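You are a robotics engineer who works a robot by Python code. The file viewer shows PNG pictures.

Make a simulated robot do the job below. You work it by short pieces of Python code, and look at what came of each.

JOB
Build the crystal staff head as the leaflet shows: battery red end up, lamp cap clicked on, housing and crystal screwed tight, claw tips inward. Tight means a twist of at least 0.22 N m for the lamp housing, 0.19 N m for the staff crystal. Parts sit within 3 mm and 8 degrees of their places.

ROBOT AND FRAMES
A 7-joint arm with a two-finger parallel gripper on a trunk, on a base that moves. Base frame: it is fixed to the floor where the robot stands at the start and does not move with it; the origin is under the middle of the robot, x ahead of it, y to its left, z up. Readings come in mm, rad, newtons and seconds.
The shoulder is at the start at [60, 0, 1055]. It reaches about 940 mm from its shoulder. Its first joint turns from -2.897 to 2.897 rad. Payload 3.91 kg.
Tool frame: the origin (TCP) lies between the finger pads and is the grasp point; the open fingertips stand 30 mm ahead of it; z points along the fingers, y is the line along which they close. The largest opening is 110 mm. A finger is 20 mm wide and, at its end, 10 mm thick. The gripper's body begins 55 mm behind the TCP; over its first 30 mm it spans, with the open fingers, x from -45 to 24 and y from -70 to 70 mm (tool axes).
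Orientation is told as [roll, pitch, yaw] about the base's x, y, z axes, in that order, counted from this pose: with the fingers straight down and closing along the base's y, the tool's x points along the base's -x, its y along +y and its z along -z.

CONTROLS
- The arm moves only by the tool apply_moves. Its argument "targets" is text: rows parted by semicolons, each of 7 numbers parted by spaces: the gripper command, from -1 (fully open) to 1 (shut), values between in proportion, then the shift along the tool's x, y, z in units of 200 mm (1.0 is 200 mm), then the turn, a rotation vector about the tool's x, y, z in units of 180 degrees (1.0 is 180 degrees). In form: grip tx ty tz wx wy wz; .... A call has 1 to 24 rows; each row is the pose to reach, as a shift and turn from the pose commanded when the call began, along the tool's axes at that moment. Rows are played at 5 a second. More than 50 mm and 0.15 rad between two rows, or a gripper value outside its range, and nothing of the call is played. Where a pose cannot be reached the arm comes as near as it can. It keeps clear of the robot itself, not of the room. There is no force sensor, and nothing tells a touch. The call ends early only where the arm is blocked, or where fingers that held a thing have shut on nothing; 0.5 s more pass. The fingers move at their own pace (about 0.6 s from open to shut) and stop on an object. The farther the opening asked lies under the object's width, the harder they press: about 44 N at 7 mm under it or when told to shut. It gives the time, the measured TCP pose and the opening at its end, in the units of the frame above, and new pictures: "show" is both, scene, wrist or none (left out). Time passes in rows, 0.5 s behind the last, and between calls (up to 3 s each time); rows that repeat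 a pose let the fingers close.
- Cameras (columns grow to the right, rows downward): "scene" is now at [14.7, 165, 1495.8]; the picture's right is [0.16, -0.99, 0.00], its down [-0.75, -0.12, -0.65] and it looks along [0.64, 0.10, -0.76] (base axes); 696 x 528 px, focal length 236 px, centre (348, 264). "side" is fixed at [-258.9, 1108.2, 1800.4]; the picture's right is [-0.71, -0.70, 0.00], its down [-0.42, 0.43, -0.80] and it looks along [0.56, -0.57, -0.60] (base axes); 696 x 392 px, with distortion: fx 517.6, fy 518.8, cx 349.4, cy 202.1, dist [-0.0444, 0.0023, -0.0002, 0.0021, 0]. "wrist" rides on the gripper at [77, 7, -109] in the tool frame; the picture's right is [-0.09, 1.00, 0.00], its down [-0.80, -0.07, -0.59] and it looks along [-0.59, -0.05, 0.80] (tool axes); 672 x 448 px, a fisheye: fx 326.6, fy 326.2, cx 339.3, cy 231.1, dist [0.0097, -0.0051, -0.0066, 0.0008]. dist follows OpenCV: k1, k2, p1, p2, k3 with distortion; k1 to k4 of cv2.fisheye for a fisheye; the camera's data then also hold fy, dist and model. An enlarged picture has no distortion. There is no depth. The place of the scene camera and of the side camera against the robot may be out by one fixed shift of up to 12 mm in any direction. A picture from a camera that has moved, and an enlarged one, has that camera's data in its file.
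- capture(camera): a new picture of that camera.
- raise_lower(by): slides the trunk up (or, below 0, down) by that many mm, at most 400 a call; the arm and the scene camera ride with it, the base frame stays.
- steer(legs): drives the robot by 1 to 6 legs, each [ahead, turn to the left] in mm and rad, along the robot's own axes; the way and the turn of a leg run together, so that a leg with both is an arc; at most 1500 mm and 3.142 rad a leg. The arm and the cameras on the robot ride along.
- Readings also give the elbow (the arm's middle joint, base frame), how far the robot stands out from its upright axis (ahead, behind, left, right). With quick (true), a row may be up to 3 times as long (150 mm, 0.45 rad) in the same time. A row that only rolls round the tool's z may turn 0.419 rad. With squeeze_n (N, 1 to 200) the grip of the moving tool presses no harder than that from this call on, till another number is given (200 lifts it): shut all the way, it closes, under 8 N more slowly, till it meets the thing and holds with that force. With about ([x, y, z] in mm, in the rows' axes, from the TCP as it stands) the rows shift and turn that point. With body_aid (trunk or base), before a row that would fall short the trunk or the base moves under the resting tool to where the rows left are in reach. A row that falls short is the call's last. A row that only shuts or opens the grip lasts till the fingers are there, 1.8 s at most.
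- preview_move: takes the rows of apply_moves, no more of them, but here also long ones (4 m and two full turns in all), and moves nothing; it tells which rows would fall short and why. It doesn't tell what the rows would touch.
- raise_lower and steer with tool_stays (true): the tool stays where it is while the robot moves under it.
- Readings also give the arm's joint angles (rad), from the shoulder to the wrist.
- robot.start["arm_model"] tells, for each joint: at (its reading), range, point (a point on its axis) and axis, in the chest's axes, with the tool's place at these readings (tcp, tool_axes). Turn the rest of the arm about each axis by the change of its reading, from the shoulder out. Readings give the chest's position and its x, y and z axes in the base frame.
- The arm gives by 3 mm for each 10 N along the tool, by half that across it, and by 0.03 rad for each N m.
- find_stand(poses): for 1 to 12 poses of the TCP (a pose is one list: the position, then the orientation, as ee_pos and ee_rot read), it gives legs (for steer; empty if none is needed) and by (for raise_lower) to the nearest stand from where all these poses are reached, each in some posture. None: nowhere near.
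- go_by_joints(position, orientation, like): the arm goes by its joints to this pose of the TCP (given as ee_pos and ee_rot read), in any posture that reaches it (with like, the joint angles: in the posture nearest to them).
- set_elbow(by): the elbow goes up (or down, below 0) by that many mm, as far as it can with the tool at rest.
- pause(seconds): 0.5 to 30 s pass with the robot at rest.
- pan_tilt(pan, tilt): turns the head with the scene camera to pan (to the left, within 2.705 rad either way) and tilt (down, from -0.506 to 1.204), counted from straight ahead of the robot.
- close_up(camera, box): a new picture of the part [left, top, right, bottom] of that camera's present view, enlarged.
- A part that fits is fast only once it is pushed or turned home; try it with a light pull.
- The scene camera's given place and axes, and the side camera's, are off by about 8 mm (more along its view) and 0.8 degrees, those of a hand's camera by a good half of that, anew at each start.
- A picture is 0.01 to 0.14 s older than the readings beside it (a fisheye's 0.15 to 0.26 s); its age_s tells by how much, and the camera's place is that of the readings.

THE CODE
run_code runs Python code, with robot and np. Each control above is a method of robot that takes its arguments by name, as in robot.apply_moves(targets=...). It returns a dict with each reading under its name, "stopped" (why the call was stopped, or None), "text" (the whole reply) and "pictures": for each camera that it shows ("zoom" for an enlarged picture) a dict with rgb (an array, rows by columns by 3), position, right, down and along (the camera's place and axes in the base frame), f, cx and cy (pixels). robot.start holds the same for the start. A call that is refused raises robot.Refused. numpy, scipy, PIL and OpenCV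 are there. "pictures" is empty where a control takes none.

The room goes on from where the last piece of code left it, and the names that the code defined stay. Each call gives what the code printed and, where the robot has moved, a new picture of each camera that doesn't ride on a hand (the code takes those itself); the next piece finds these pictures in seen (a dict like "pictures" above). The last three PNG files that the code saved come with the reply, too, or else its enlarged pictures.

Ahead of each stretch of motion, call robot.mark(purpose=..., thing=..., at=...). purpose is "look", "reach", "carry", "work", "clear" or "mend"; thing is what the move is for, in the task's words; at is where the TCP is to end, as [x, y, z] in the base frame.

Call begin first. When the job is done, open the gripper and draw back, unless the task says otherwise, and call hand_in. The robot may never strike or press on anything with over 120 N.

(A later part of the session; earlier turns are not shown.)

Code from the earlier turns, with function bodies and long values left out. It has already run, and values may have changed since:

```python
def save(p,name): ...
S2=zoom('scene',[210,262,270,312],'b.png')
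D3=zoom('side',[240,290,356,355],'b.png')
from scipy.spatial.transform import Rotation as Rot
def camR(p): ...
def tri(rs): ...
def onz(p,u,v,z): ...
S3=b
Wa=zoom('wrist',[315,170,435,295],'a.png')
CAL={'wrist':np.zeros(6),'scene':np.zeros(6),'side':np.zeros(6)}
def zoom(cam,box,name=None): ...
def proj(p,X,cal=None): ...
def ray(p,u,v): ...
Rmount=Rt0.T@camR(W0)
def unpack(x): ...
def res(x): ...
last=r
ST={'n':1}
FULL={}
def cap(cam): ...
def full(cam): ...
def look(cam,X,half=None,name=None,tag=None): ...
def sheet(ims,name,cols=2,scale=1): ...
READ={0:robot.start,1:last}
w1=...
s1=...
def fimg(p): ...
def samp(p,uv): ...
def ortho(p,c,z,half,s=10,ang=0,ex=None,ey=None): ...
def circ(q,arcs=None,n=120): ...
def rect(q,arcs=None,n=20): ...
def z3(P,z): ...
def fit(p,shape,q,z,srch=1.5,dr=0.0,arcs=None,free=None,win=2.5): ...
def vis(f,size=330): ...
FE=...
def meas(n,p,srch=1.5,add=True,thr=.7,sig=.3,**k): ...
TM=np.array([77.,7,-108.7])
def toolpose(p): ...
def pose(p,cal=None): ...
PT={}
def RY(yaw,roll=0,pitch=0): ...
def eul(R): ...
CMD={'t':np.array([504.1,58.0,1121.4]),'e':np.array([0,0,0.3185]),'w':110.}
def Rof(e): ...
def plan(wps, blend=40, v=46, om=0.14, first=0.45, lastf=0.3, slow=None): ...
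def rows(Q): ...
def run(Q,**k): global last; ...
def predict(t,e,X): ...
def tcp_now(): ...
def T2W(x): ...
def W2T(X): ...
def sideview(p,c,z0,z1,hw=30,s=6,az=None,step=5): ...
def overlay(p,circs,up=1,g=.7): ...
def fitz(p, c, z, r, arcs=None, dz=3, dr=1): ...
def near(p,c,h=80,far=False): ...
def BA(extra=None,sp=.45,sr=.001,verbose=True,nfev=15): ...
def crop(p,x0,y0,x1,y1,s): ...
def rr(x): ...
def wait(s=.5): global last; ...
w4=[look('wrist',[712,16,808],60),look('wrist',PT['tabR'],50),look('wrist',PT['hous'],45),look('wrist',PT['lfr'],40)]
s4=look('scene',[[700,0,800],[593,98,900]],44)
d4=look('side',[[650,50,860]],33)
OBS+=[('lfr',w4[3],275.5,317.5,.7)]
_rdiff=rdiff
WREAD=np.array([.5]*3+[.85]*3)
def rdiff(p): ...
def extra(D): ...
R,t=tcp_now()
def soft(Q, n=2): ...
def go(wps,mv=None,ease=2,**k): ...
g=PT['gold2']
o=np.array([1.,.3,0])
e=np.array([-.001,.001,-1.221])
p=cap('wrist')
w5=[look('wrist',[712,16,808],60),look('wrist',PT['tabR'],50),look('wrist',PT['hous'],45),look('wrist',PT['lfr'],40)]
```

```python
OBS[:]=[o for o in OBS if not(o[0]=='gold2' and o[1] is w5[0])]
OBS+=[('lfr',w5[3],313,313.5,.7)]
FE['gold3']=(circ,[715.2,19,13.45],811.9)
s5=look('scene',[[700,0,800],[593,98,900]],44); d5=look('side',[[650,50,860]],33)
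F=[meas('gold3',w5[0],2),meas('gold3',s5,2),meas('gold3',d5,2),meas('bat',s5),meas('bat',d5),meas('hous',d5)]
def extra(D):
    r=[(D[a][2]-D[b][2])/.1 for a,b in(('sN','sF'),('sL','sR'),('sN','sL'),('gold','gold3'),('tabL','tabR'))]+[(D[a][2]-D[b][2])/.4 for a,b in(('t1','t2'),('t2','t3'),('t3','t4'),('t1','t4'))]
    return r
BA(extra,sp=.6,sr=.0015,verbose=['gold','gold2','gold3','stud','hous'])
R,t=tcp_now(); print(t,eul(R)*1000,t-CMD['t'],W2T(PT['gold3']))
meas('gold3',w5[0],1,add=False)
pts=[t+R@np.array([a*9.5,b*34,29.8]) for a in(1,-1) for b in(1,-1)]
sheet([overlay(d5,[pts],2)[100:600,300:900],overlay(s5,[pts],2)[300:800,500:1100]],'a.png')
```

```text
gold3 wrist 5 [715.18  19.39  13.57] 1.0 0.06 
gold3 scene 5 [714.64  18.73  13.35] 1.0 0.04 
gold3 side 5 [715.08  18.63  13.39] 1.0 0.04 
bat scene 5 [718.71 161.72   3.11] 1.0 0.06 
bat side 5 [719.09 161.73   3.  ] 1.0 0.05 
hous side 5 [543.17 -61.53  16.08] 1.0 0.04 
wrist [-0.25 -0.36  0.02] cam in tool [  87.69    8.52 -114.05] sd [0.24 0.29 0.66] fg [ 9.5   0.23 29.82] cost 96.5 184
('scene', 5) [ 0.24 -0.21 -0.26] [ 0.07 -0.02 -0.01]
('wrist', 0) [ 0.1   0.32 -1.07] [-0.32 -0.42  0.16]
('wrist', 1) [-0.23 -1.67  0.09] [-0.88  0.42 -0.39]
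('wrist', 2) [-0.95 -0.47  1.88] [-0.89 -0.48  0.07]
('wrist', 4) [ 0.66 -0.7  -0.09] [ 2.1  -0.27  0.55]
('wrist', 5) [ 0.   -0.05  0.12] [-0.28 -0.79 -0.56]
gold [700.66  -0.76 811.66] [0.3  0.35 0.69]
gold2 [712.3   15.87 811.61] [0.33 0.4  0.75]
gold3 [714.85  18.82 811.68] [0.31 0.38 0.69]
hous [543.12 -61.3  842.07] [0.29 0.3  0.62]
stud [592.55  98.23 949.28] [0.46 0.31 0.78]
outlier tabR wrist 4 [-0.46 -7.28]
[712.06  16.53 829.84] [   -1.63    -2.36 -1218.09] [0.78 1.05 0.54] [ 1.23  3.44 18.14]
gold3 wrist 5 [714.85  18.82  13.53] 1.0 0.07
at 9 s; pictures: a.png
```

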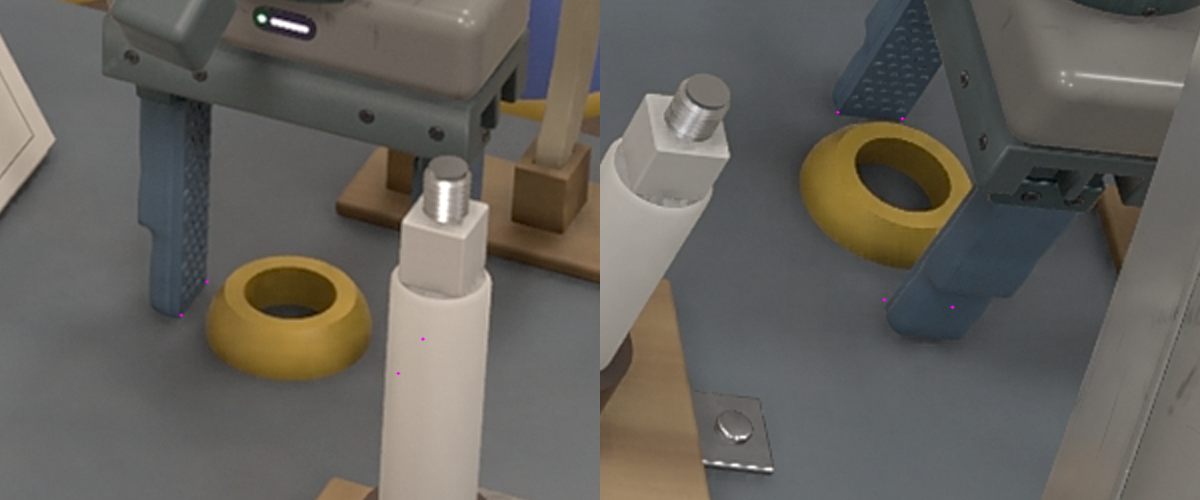

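```python
def grip(w,n=None,d=(0,0,0),de=(0,0,0),reps=1,wmid=None):
    q=np.r_[CMD['t']+d,CMD['e']+de,w]; Q=[q]*reps
    if np.any(d) or np.any(de): Q=[np.r_[q[:6],CMD['w'] if wmid is None else wmid]]+Q
    return run(Q,**({'squeeze_n':n} if n else {}))
def tpic(p):
    # the same picture, with its pose in a hand-fixed frame (x toward the camera, z up, origin TCP)
    Rc=Rmount@Rot.from_rotvec(CAL['wrist'][:3]).as_matrix(); tc=TM+Rmount@CAL['wrist'][3:]; M=np.diag([1.,-1,-1]); Rc=M@Rc
    q={k:v for k,v in p.items() if k!='_R'}; q.update(cam='id',position=M@tc,right=Rc[:,0],down=Rc[:,1],along=Rc[:,2]); return q
CAL['id']=np.zeros(6)
grip(0,20,d=(2.7,2.2,-.2),wmid=62,reps=2)
p=cap('wrist'); w6=look('wrist',T2W([0,0,20]),58); h=tpic(w6)
f=fit(h,circ,[0,0,13.5],-18,3); f2=fit(h,circ,[f['q'][0],f['q'][1],19],-18,.3,.3,arcs=[(70,290)]); print(f['q'],f['inl'],f['mad'],f2['q'])
print(fitz(h,f['q'],-32,13.5,[(130,230)],dr=0),fitz(h,f['q'],-32,24,[(-60,60)],dr=0))
sheet([overlay(h,[[*f['q'][:2],-18,13.5]]),p],'a.png')
```

```text
st 6 rows 3 t 10.5 pos [715.6, 18.3, 830.5] err [1.61 0.62 1.4 ] rot err mrad [ 2. -2.  4.] w 45.7 q [0.222, 0.794, -0.187, 1.733, 0.223, 0.635, 1.004] chest z 1054.8
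[ 0.19  0.15 13.53] 1.0 0.09228616972214693 [ 0.2   0.16 19.02]
[-31.22  13.5 ] [-32.12  24.  ]
at 11 s; pictures: scene, side, a.png
```

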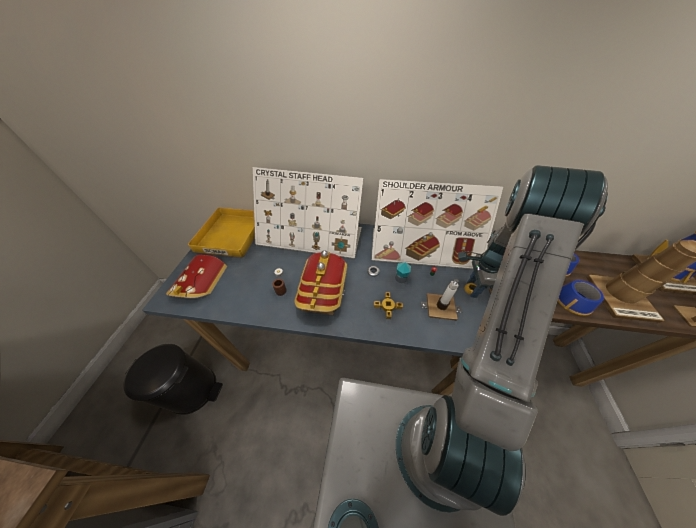

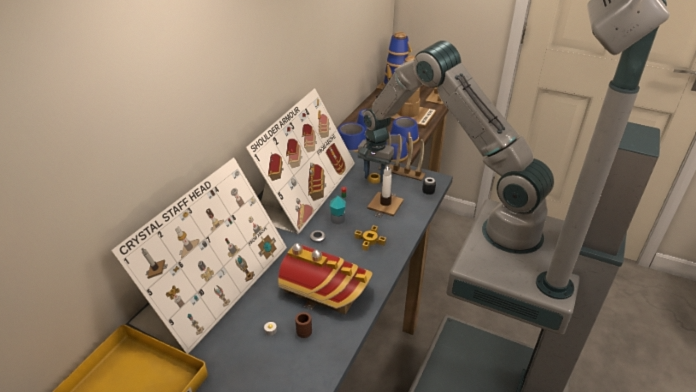

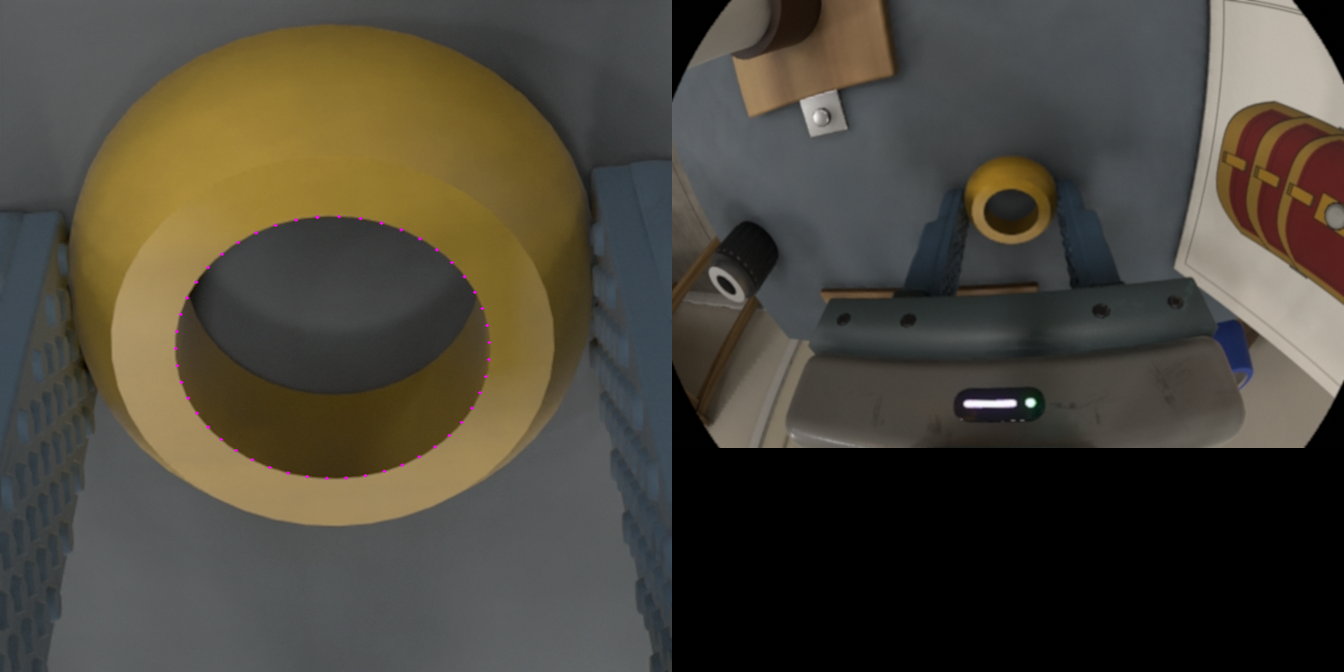

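```python
AX=PT['stud'][:2].copy(); o=np.array([1.1,.5,.3])
robot.mark(purpose='carry',thing='gold ring',at=[float(AX[0]),float(AX[1]),900])
e=np.array([0,.002,-.55])
go([([CMD['t'][0]-15,CMD['t'][1]+10,1010],-1.0,0),(np.r_[AX,1010]-o,e,0),(np.r_[AX,973]-o,e,0)],blend=[70,20],v=36,slow=[(-25,12)])
p=cap('wrist'); print(_rdiff(p)*[1000,1000,1000,1,1,1])
w7=look('wrist',T2W([0,0,20]),58); h=tpic(w7)
f=fit(h,circ,[0,0,13.5],-18,3); print(f['q'],f['inl'],f['mad'])
w7b=look('wrist',[[*AX,930],[*AX,800]],58)
s7=look('scene',[[*AX,949],[*AX,800]],44); d7=look('side',[[*AX,949],[*AX,820]],33)
sheet([overlay(w7,[[*PT['stud'],5]]),w7b,p],'a.png'); sheet([s7,d7],'b.png')
```

```text
st 7 rows 15 t 13.6 pos [592.8, 98.0, 972.8] err [1.35 0.27 0.1 ] rot err mrad [ 0.  2. -1.] w 45.9 q [0.096, 0.293, -0.093, 2.096, 0.042, 0.757, 0.654] chest z 1054.8
[-0.62 -0.69  0.68  0.74  0.12 -0.52]
[ 0.17  0.14 13.54] 1.0 0.08173486722533177
at 14 s; pictures: scene, side, a.png, b.png
```

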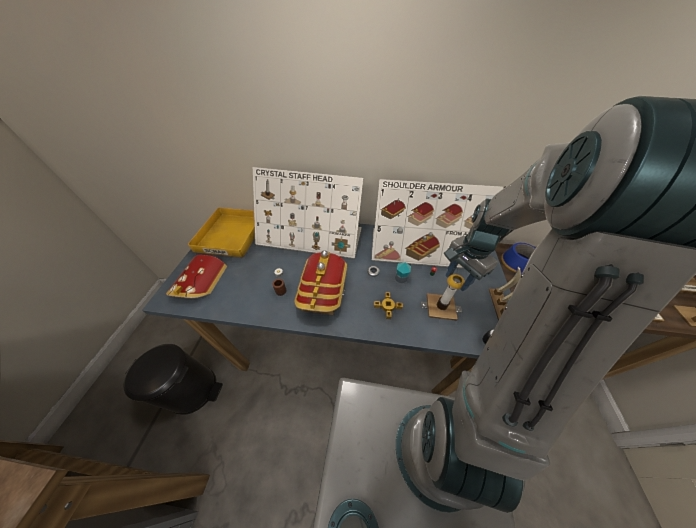

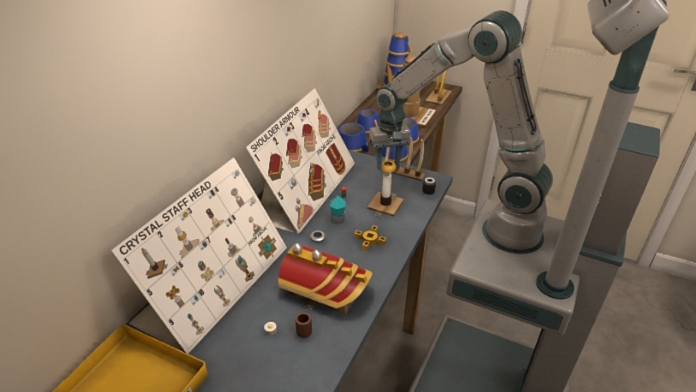

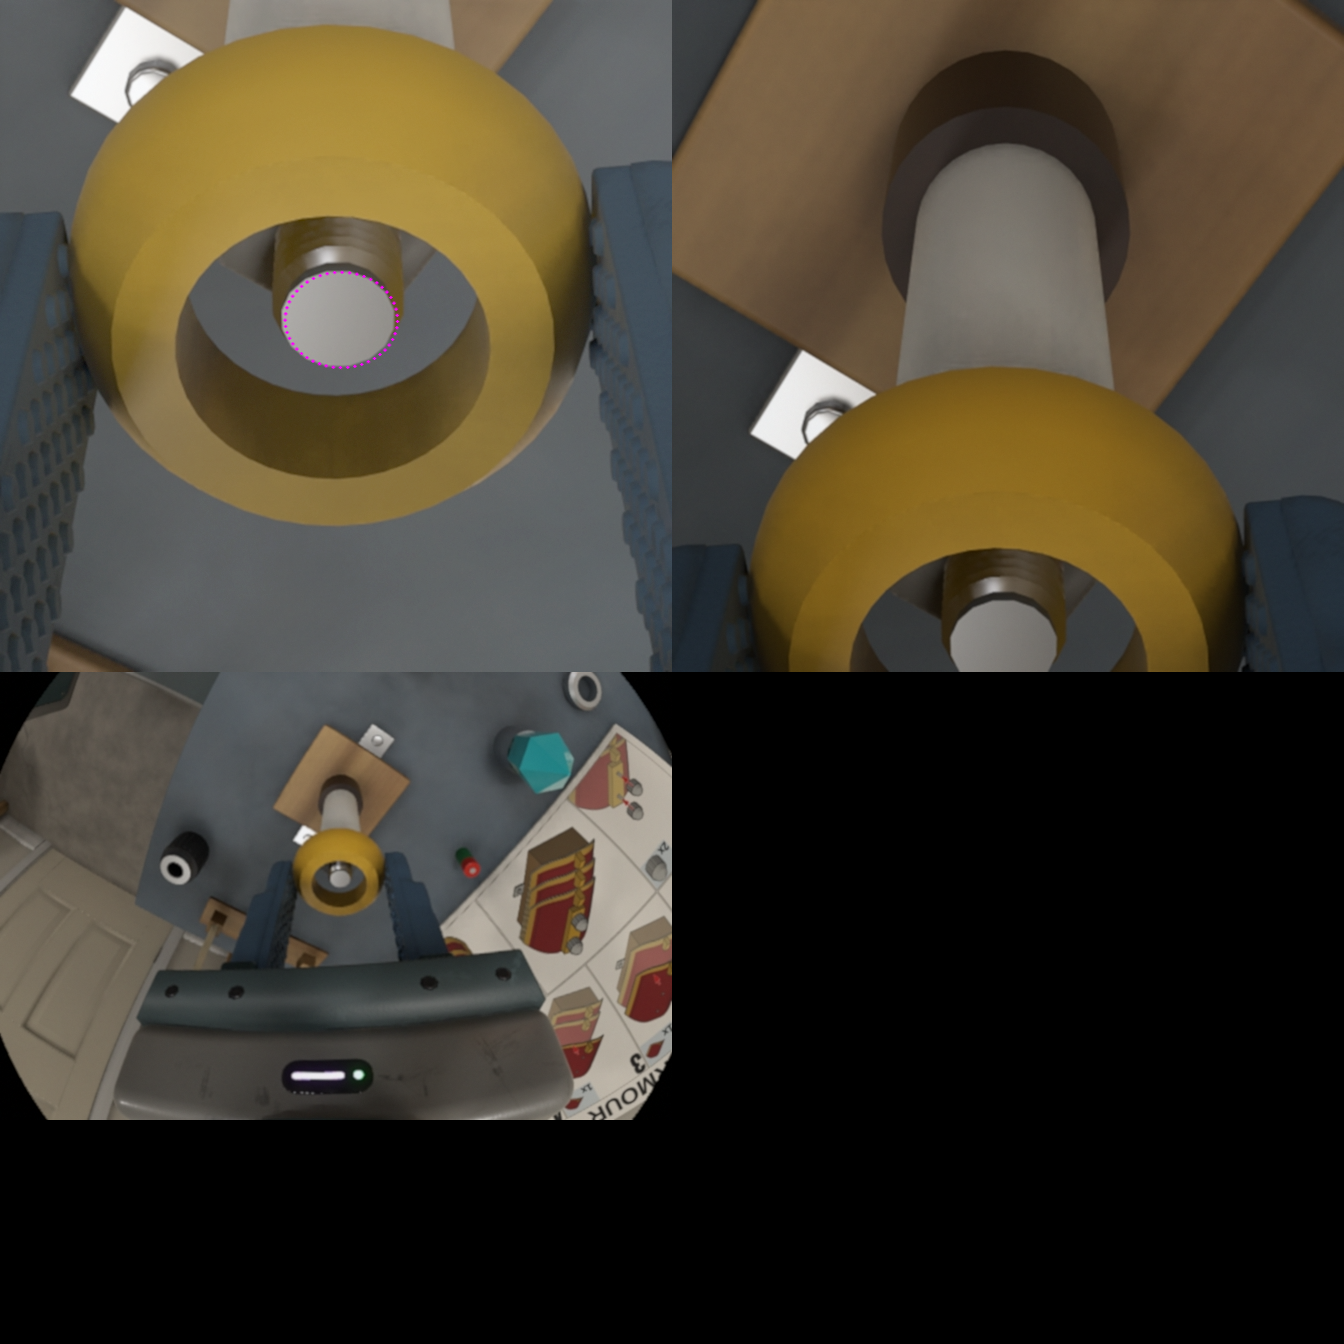

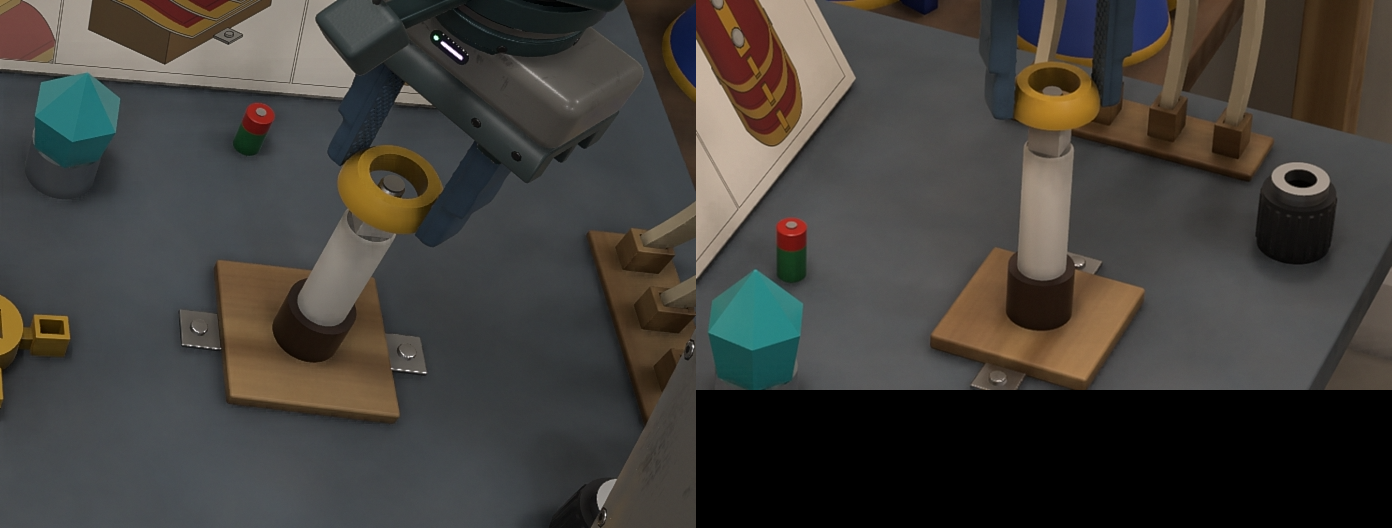

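```python
def lm(n,half=38,srch=2,**k):
    z=look('wrist',PT[n],half); return meas(n,z,srch,**k)
FE['g7']=(circ,[*AX,13.45],954.8); FE['stud']=(circ,[*AX,5.0],PT['stud'][2])
F=[meas('g7',w7),meas('g7',s7),meas('g7',d7),meas('stud',w7,.6,sig=.5),lm('bat'),lm('hous'),lm('silver'),lm('tabL',arcs=[0,1,2],free=[0,1,2,3],sig=2),meas('bat',s7),meas('bat',d7),meas('hous',d7)]
OBS[:]=[(o[0],o[1],o[2],o[3],max(o[4],o[1]['f']/np.linalg.norm(PT[o[0]]-o[1]['position'])*.4)) if o[0] in('tabL','tabR') else o for o in OBS]
print([fitz(p,AX,838,13,near(p,AX)) for p in (w7b,s7,d7,w1[0])])
FE['foot']=(circ,[*AX,13.0],838.2)
F+=[meas('foot',p,1,arcs=near(p,AX,85),sig=.6) for p in (w7b,s7,d7,w1[0],S3,s1[0])]
BA(extra,sp=.6,sr=.0015,verbose=['g7','stud','foot','hous','bat','sleeve','silver'])
R,t=tcp_now(); print(t,eul(R)*1000,t-CMD['t'],W2T(PT['g7']))
sheet([vis(f,220) for f in F],'a.png',6)
```

```text
g7 wrist 7 [592.03  97.69  13.57] 1.0 0.23 
g7 scene 7 [592.19  97.94  13.43] 0.94 0.05 
g7 side 7 [593.07  96.9   13.41] 1.0 0.07 
stud wrist 7 [592.26  98.07   5.  ] 1.0 0.22 
bat wrist 7 [718.81 161.76   3.05] 1.0 0.07 
hous wrist 7 [542.84 -61.33  16.02] 1.0 0.04 
silver wrist 7 [623.61 362.15  13.43] 1.0 0.11 
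tabL wrist 7 [572.91 150.8    0.35  22.84  20.6 ] 1.0 0.02 
bat scene 7 [718.74 161.88   3.09] 1.0 0.05 
bat side 7 [719.07 161.88   2.94] 1.0 0.08 
hous side 7 [543.21 -61.53  16.08] 1.0 0.05 
[array([836.38,  12.72]), array([837.47,  13.04]), array([837.97,  12.96]), array([838.19,  13.04])]
foot wrist 7 [592.18  98.15  13.01] 1.0 0.08 
foot scene 7 [592.    98.26  13.04] 1.0 0.04 
foot side 7 [592.33  98.4   12.99] 1.0 0.07 
foot wrist 1 [592.5   98.25  13.02] 1.0 0.04 
foot scene 0 [592.29  98.17  12.98] 1.0 0.05 
foot scene 1 [592.35  98.17  13.02] 1.0 0.04 
wrist [-0.24 -0.36  0.03] cam in tool [  87.63    8.52 -114.02] sd [0.23 0.27 0.65] fg [ 9.5   0.22 29.82] cost 98.8 212
('wrist', 0) [ 0.16  0.2  -0.78] [-0.25 -0.44  0.12]
('wrist', 1) [-0.17 -1.63  0.29] [-0.79  0.42 -0.41]
('wrist', 2) [-0.82 -0.47  1.97] [-0.87 -0.51 -0.07]
('wrist', 4) [ 0.63 -0.93 -0.08] [ 2.12 -0.29  0.5 ]
('wrist', 5) [ 0.07 -0.22  0.06] [-0.25 -0.82 -0.6 ]
('wrist', 7) [-0.76  0.03 -0.2 ] [ 0.41  0.18 -0.14]
bat [719.02 161.78 831.82] [0.42 0.39 0.71]
foot [592.59  98.22 838.  ] [0.34 0.31 0.69]
g7 [591.94  98.23 955.62] [0.39 0.31 0.72]
hous [543.22 -61.26 841.99] [0.28 0.28 0.61]
silver [624.01 361.82 812.12] [0.61 0.52 0.78]
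sleeve [391.5  616.7  848.92] [0.95 0.88 0.96]
stud [592.64  98.25 949.2 ] [0.35 0.28 0.67]
outlier t4 scene 0 [1.05 3.02]
[592.48  98.05 973.18] [  -0.49    4.54 -551.89] [1.03 0.32 0.48] [ 0.47 -0.12 17.56]
at 14 s; pictures: a.png
```

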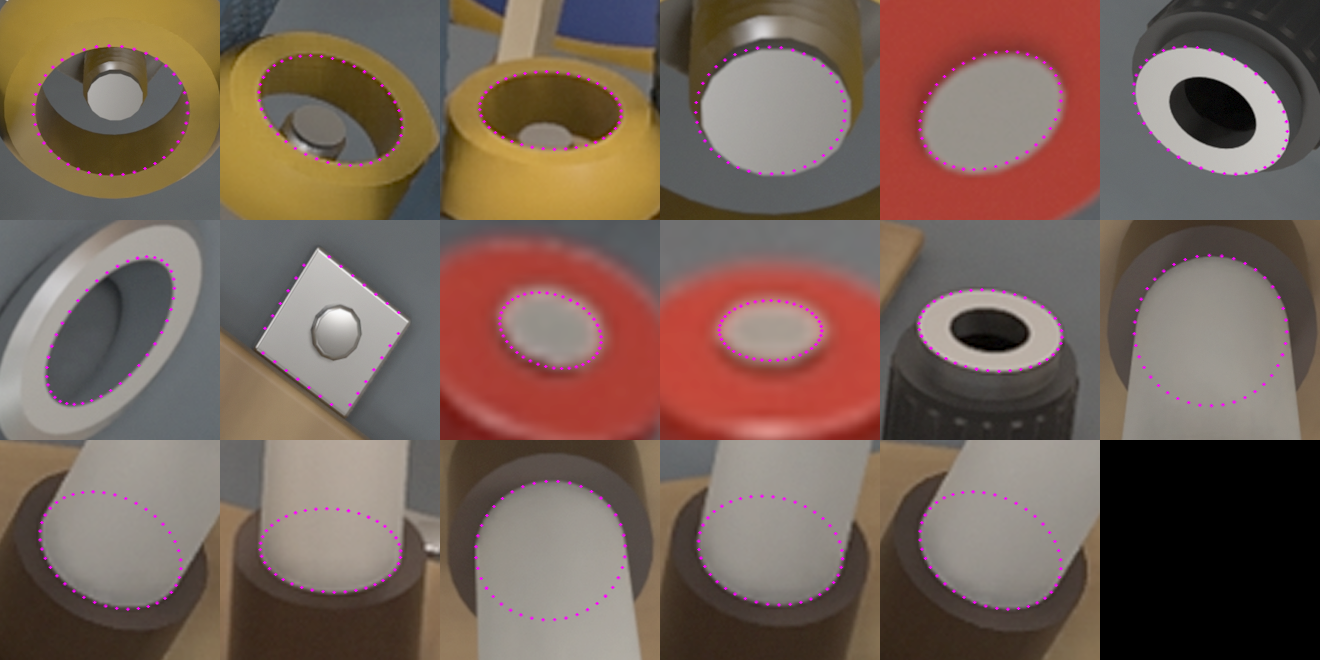

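```python
AX=np.array([592.62,98.23]); c=CMD['t'][:2]+[.65,0]; e=np.array([0,-.001,-.55])
go([(np.r_[c,969],e,0),(np.r_[c,898.5],e,0)],blend=1,v=9)
p=cap('wrist'); w8=look('wrist',T2W([0,0,20]),58); h=tpic(w8)
f=fit(h,circ,[0,0,19],-18,2,arcs=[(-130,130)]); print(f['q'],f['inl'],f['mad'])
s8=look('scene',[[*AX,949],[*AX,800]],44); d8=look('side',[[*AX,949],[*AX,820]],33)
sheet([w8,p,s8,d8],'a.png')
```

```text
st 8 rows 13 t 16.6 pos [593.4, 98.6, 899.4] err [1.3  0.87 0.9 ] rot err mrad [ 0.  7. -1.] w 45.7 q [0.138, 0.443, -0.051, 2.143, 0.047, 0.56, 0.649] chest z 1054.6
[ 0.22  0.12 19.01] 0.875 0.13265947415162532
at 17 s; pictures: scene, side, a.png
```

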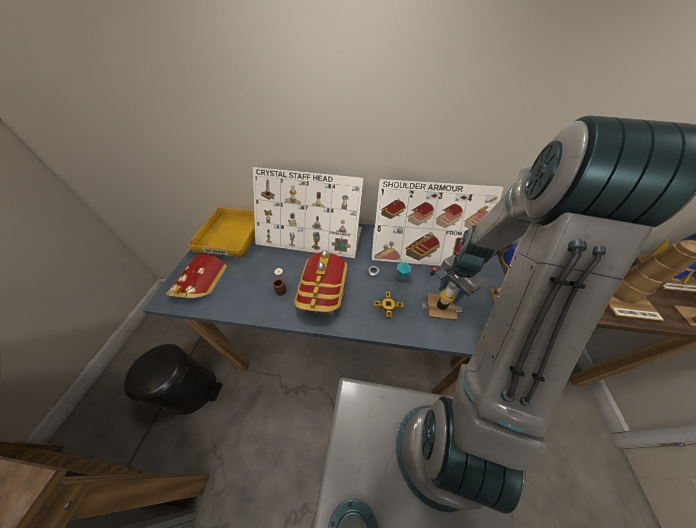

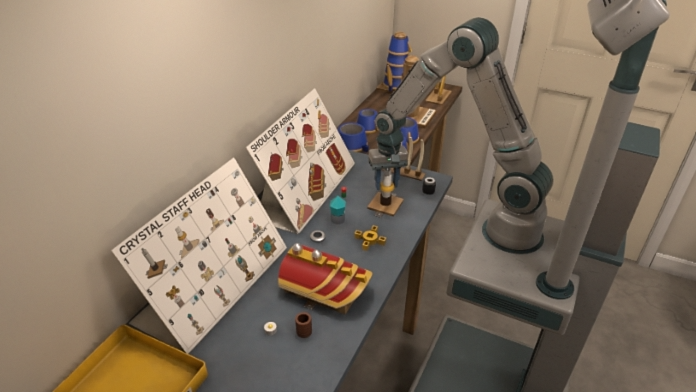

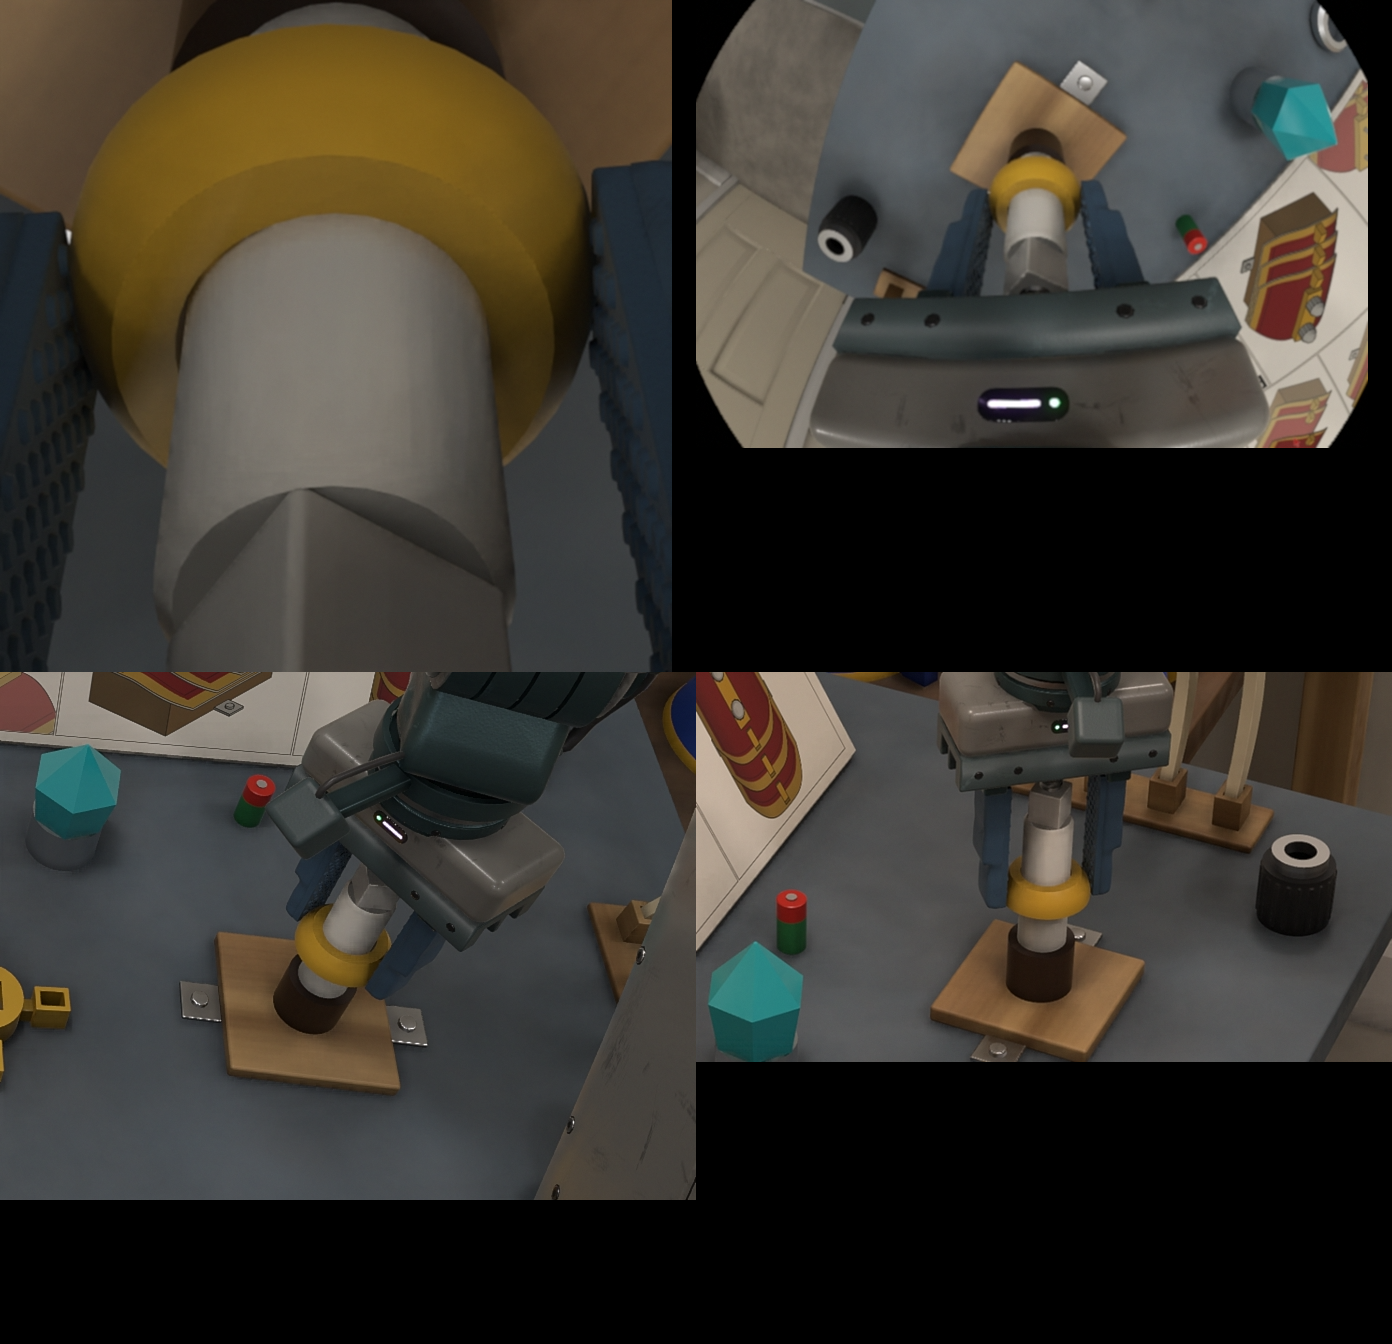

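```python
sa=look('scene',[[420,640,820],[480,450,850]],52); da=look('side',[[420,640,820],[480,450,850]],55)
sheet([sa,da],'a.png')
meas('sleeve',sa,add=False);meas('cap',sa,add=False)
```

```text
sleeve scene 8 [391.25 616.96  13.34] 1.0 0.04 
cap scene 8 [451.05 672.76  14.66] 1.0 0.05
at 17 s; pictures: a.png
```

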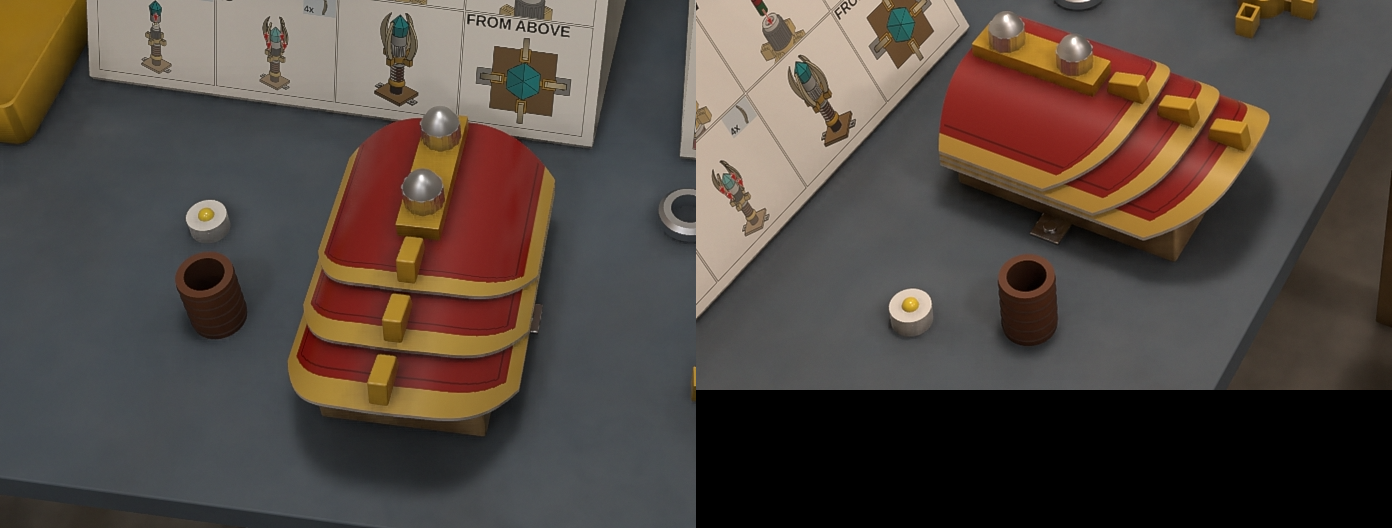

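```python
for a_,b_ in [((442,107),(309,11)),((424,168),(378,33)),((409,243),(434,78)),((381,360),(535,125)),((320,254),(351,188)),((289,378),(448,237)),((349,162),(244,150)),((554,180),(385,25)),((593,146),(273,26))]:
    print(tri([ray(sa,*a_),ray(da,*b_)]))
print(onz(sa,554,180,850),onz(sa,519,395,840))
print([fitz(p,PT['sleeve'],848.9,18.5,dz=.5,dr=1.5) for p in (S2,D3)])
s=PT['sleeve']
sv=dict(CMD); CMD['w']=66.
Q=plan([(np.r_[CMD['t'][:2],1025],-.55,66),([s[0],s[1],1025],None,60),([s[0],s[1],895],-0.2,60)],blend=[40,90]); print(Q); print(robot.preview_move(targets=rows(Q))['text']); CMD.update(sv)
```

```text
(array([533.13, 510.27, 930.44]), [0.2, 0.2])
(array([480.17, 491.26, 932.2 ]), [0.9, 0.9])
(array([437.52, 478.24, 909.96]), [2.3, 2.3])
(array([363.41, 451.97, 898.43]), [2.9, 2.9])
(array([439.48, 556.12, 851.53]), [0.2, 0.2])
(array([363.84, 528.29, 833.99]), [5.1, 5.1])
(array([519.94, 586.95, 850.68]), [1.4, 1.4])
(array([543.9 , 435.88, 872.55]), [9.4, 9.4])
(array([653.35, 456.  , 802.92]), [0.2, 0.2])
[572.69 447.78 850.  ] [413.08 388.21 840.  ]
[array([848.88,  18.98]), array([848.84,  18.98])]
[[ 592.1    97.73  917.96    0.     -0.     -0.55   66.  ]
 [ 592.1    97.73  953.68    0.     -0.     -0.55   66.  ]
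 [ 591.54   99.17  999.09    0.     -0.     -0.55   65.98]
 [ 579.51  130.3  1024.82    0.     -0.     -0.53   65.62]
 [ 563.06  172.86 1025.      0.      0.     -0.51   65.13]
 [ 546.61  215.42 1025.      0.      0.     -0.49   64.64]
 [ 530.16  257.97 1025.      0.      0.     -0.46   64.15]
 [ 513.71  300.53 1025.      0.      0.     -0.44   63.66]
 [ 497.26  343.09 1025.      0.      0.     -0.42   63.16]
 [ 480.81  385.65 1025.      0.      0.     -0.39   62.67]
 [ 464.36  428.21 1025.      0.      0.     -0.37   62.18]
 [ 447.91  470.77 1025.      0.      0.     -0.35   61.69]
 [ 431.46  513.32 1025.      0.      0.     -0.32   61.2 ]
 [ 415.05  555.78 1023.      0.      0.     -0.3    60.7 ]
 [ 400.29  593.95 1004.3     0.      0.     -0.27   60.26]
 [ 392.7   613.59  966.2     0.      0.     -0.24   60.04]
 [ 391.5   616.7   931.75    0.      0.     -0.22   60.  ]
 [ 391.5   616.7   907.95    0.      0.     -0.21   60.  ]
 [ 391.5   616.7   895.      0.      0.     -0.2    60.  ]]
every row is in reach
at 17 s; pictures: scene, side
```

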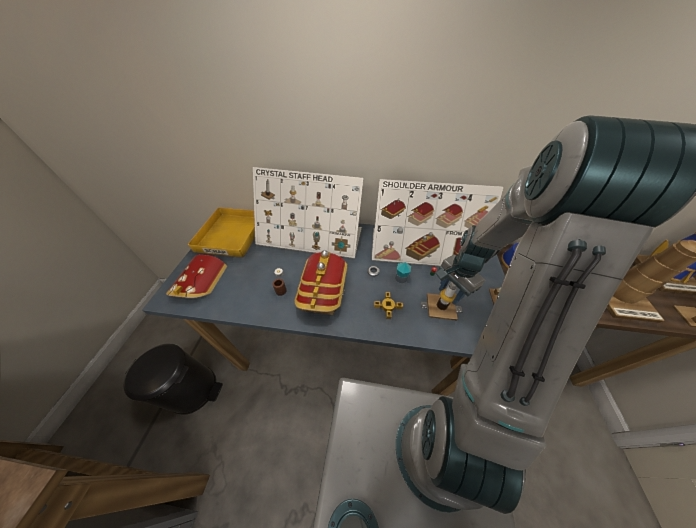

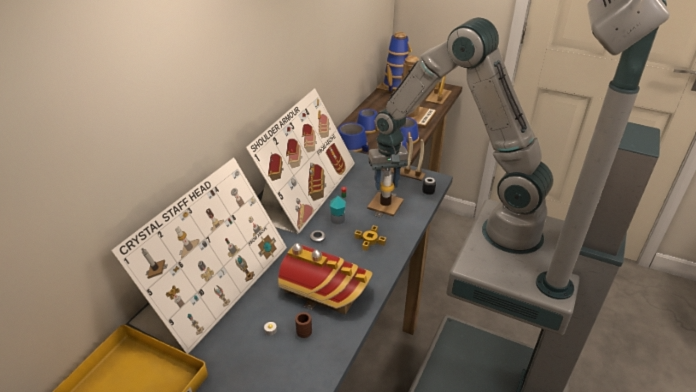

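```python
robot.mark(purpose='clear',thing='gold ring',at=[592.6,98.2,1025])
grip(64)
robot.mark(purpose='reach',thing='brown sleeve',at=[float(s[0]),float(s[1]),850])
o=np.array([1.1,.6,.4])
go([(np.r_[CMD['t'][:2],1020],-.55,64),(np.array([s[0],s[1],1020])-o,None,64),(np.array([s[0],s[1],890])-o,0.3,64)],blend=[35,90])
p=cap('wrist'); print(_rdiff(p)*[1000,1000,1000,1,1,1])
F=[lm('sleeve',56,5),lm('cap',40,5)]
d9=look('side',[[*AX,949],[*AX,820]],33)
print(fitz(d9,AX,852,19,near(d9,AX,110),dr=0))
sheet([overlay(F[0]['p'],[[*PT['sleeve'],13.5]]),F[1]['p'],p,overlay(d9,[[*AX,852,19]])],'a.png')
```

```text
st 9 rows 1 t 17.2 pos [593.3, 98.6, 899.2] err [1.2  0.87 0.7 ] rot err mrad [-5. -2. -2.] w 63.8 q [0.126, 0.443, -0.058, 2.145, 0.037, 0.555, 0.663] chest z 1054.6
st 10 rows 21 t 21.9 pos [390.7, 615.2, 888.5] err [ 0.3 -0.9 -1.1] rot err mrad [-2.  0. -5.] w 63.8 q [-0.728, 0.871, 0.298, 1.372, -0.283, 0.941, 1.117] chest z 1054.5
[-0.82 -0.98 -2.25  0.57  0.36  0.25]
sleeve wrist 10 [392.44 617.11  13.43] 1.0 0.09 
cap wrist 10 [452.13 672.66  14.44] 0.83 0.12 
[855.38  19.  ]
at 22 s; pictures: scene, side, a.png
```

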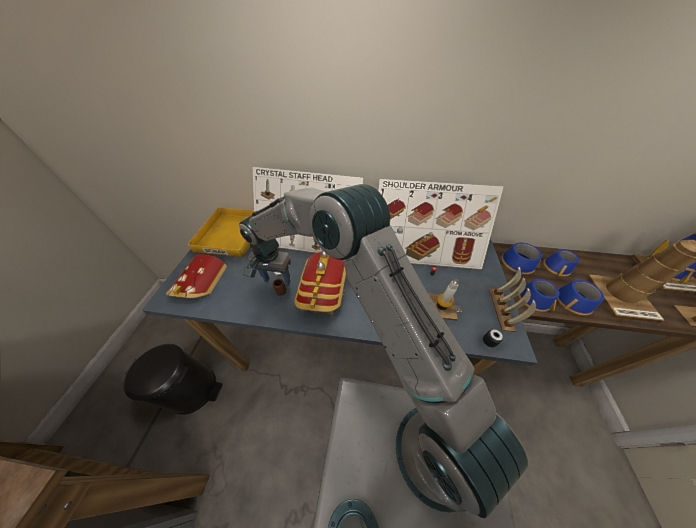

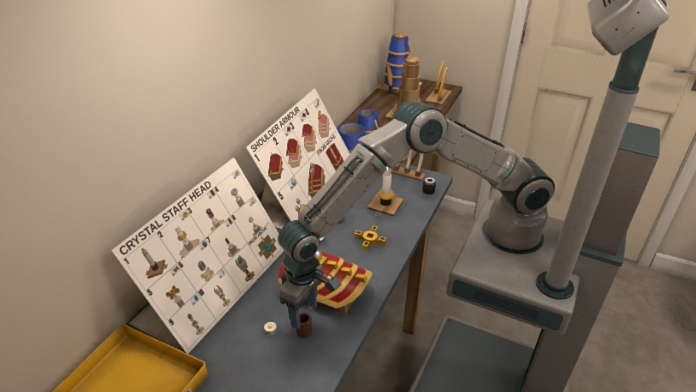

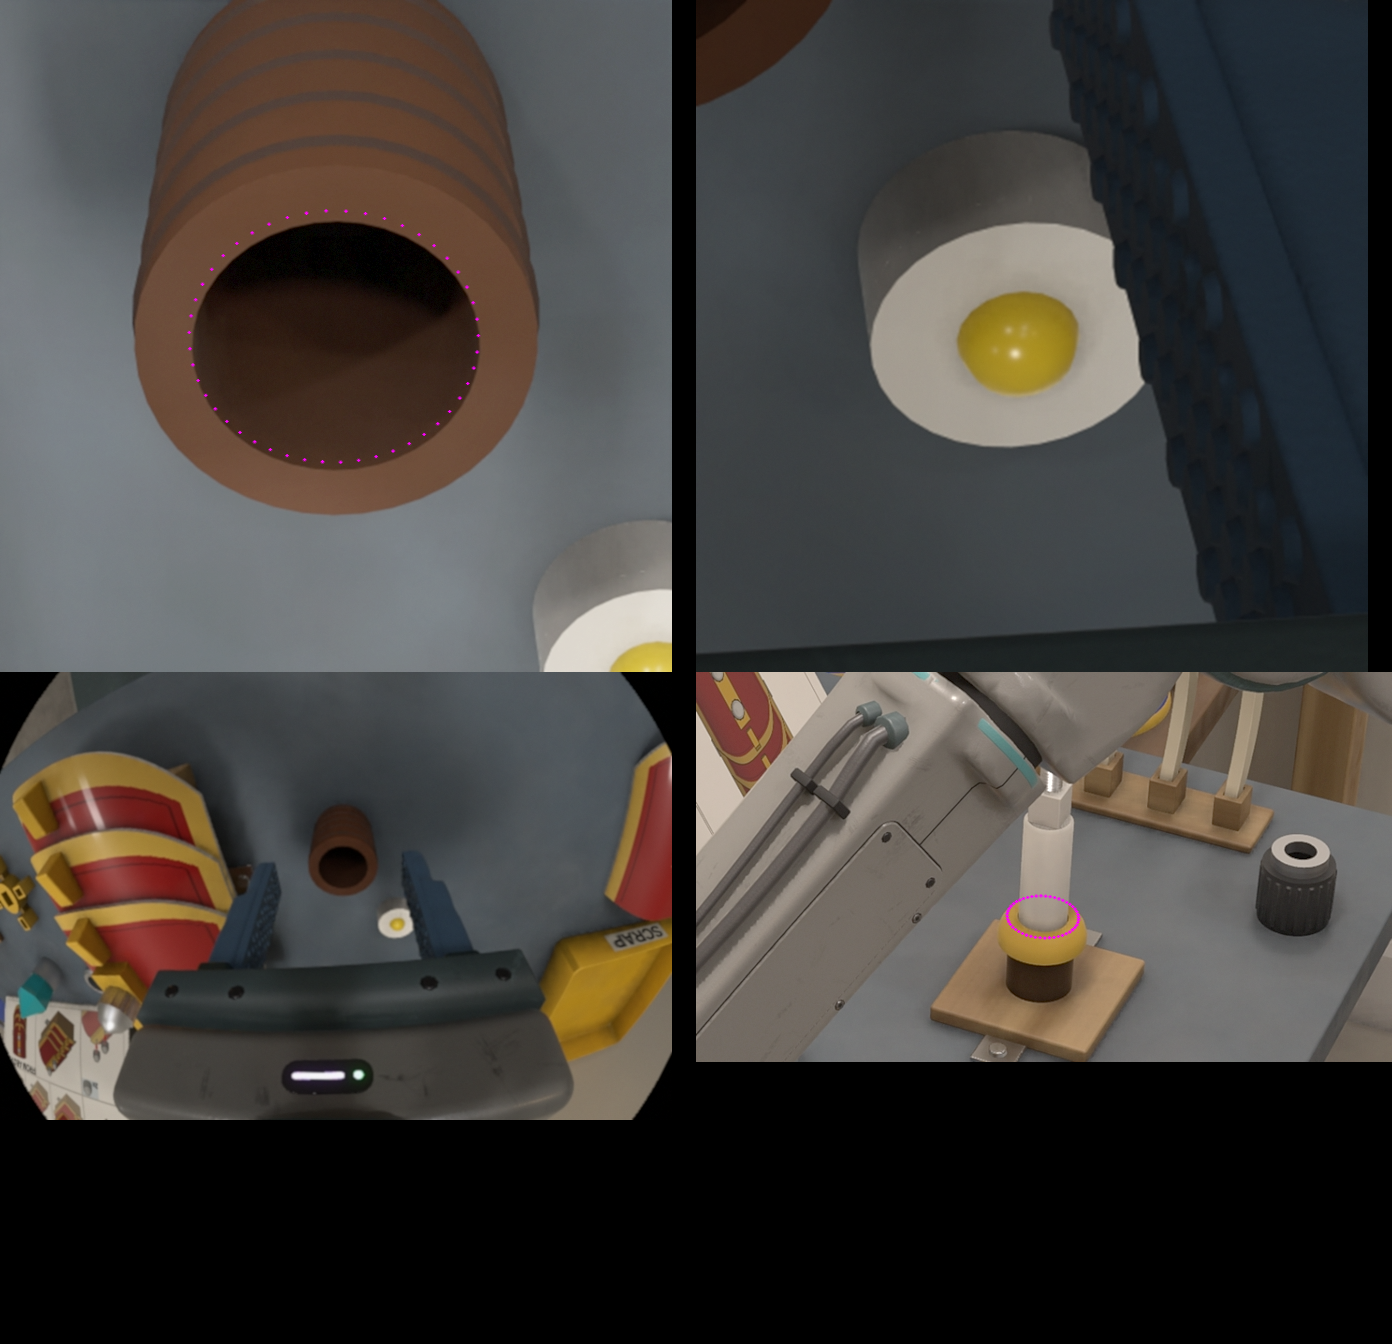

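```python
BA(extra,sp=.6,sr=.0015,verbose=['stud','foot','sleeve','cap'])
R,t=tcp_now(); o=t-CMD['t']; print(o,(eul(R)-CMD['e'])*1000); s=PT['sleeve']
def inhand(r,zt,srch=4,half=58,arcs=None,c=(0,0),dr=0):
    z=look('wrist',T2W([c[0],-c[1],zt+3]),half); h=tpic(z); f=fit(h,circ,[*c,r],-zt,srch,dr,arcs=arcs); f['w']=z
    print('in hand',f['q'],'zt',round(zt,2),'inl',round(f['inl'],2),'mad',round(f['mad'],2)); return f
go([(np.array([s[0],s[1],851])-o,[.001,0,.3],56)],v=20)
f=inhand(13.5,last['ee_pos'][2]-s[2])
if f['inl']>.8 and np.hypot(*f['q'][:2])<1.8:
    grip(0,25,reps=2); f=inhand(13.5,last['ee_pos'][2]-s[2])
sheet([vis(f,448),full('wrist')],'a.png')
```

```text
wrist [-0.25 -0.4   0.12] cam in tool [  87.57    8.63 -113.9 ] sd [0.21 0.26 0.59] fg [ 9.48  0.19 29.82] cost 104.1 216
('wrist', 1) [-0.22 -1.77 -0.06] [-0.69  0.46 -0.43]
('wrist', 2) [-0.88 -0.52  1.86] [-0.89 -0.6  -0.05]
('wrist', 4) [ 0.63 -1.03 -0.14] [ 2.17 -0.4   0.5 ]
('wrist', 5) [ 0.08 -0.3  -0.  ] [-0.16 -0.95 -0.59]
('wrist', 7) [-0.89  0.18 -0.56] [ 0.62  0.25 -0.13]
('wrist', 10) [-0.05 -0.38 -0.43] [0.14 0.22 0.29]
cap [452.87 673.02 813.63] [0.6  0.44 0.79]
foot [592.93  98.27 837.82] [0.29 0.26 0.68]
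sleeve [392.95 617.44 848.63] [0.54 0.4  0.77]
stud [592.97  98.26 949.01] [0.31 0.24 0.64]
outlier t4 scene 0 [1.07 3.03]
[-0.13 -1.04 -1.06] [-1.09  0.35 -3.18]
st 11 rows 6 t 23.6 pos [393.3, 618.4, 852.5] err [ 0.23 -0.07  0.44] rot err mrad [-4.  3.  7.] w 56.3 q [-0.735, 0.937, 0.284, 1.358, -0.295, 0.89, 1.11] chest z 1054.5
in hand [ 0.8  -0.31 13.59] zt 3.87 inl 1.0 mad 0.11
st 12 rows 2 t 25.5 pos [395.1, 617.0, 852.3] err [ 2.03 -1.47  0.24] rot err mrad [-6.  3.  7.] w 37.3 q [-0.735, 0.937, 0.283, 1.358, -0.295, 0.892, 1.108] chest z 1054.5
in hand [ 1.1   0.14 13.58] zt 3.67 inl 1.0 mad 0.12
at 26 s; pictures: scene, side, a.png
```

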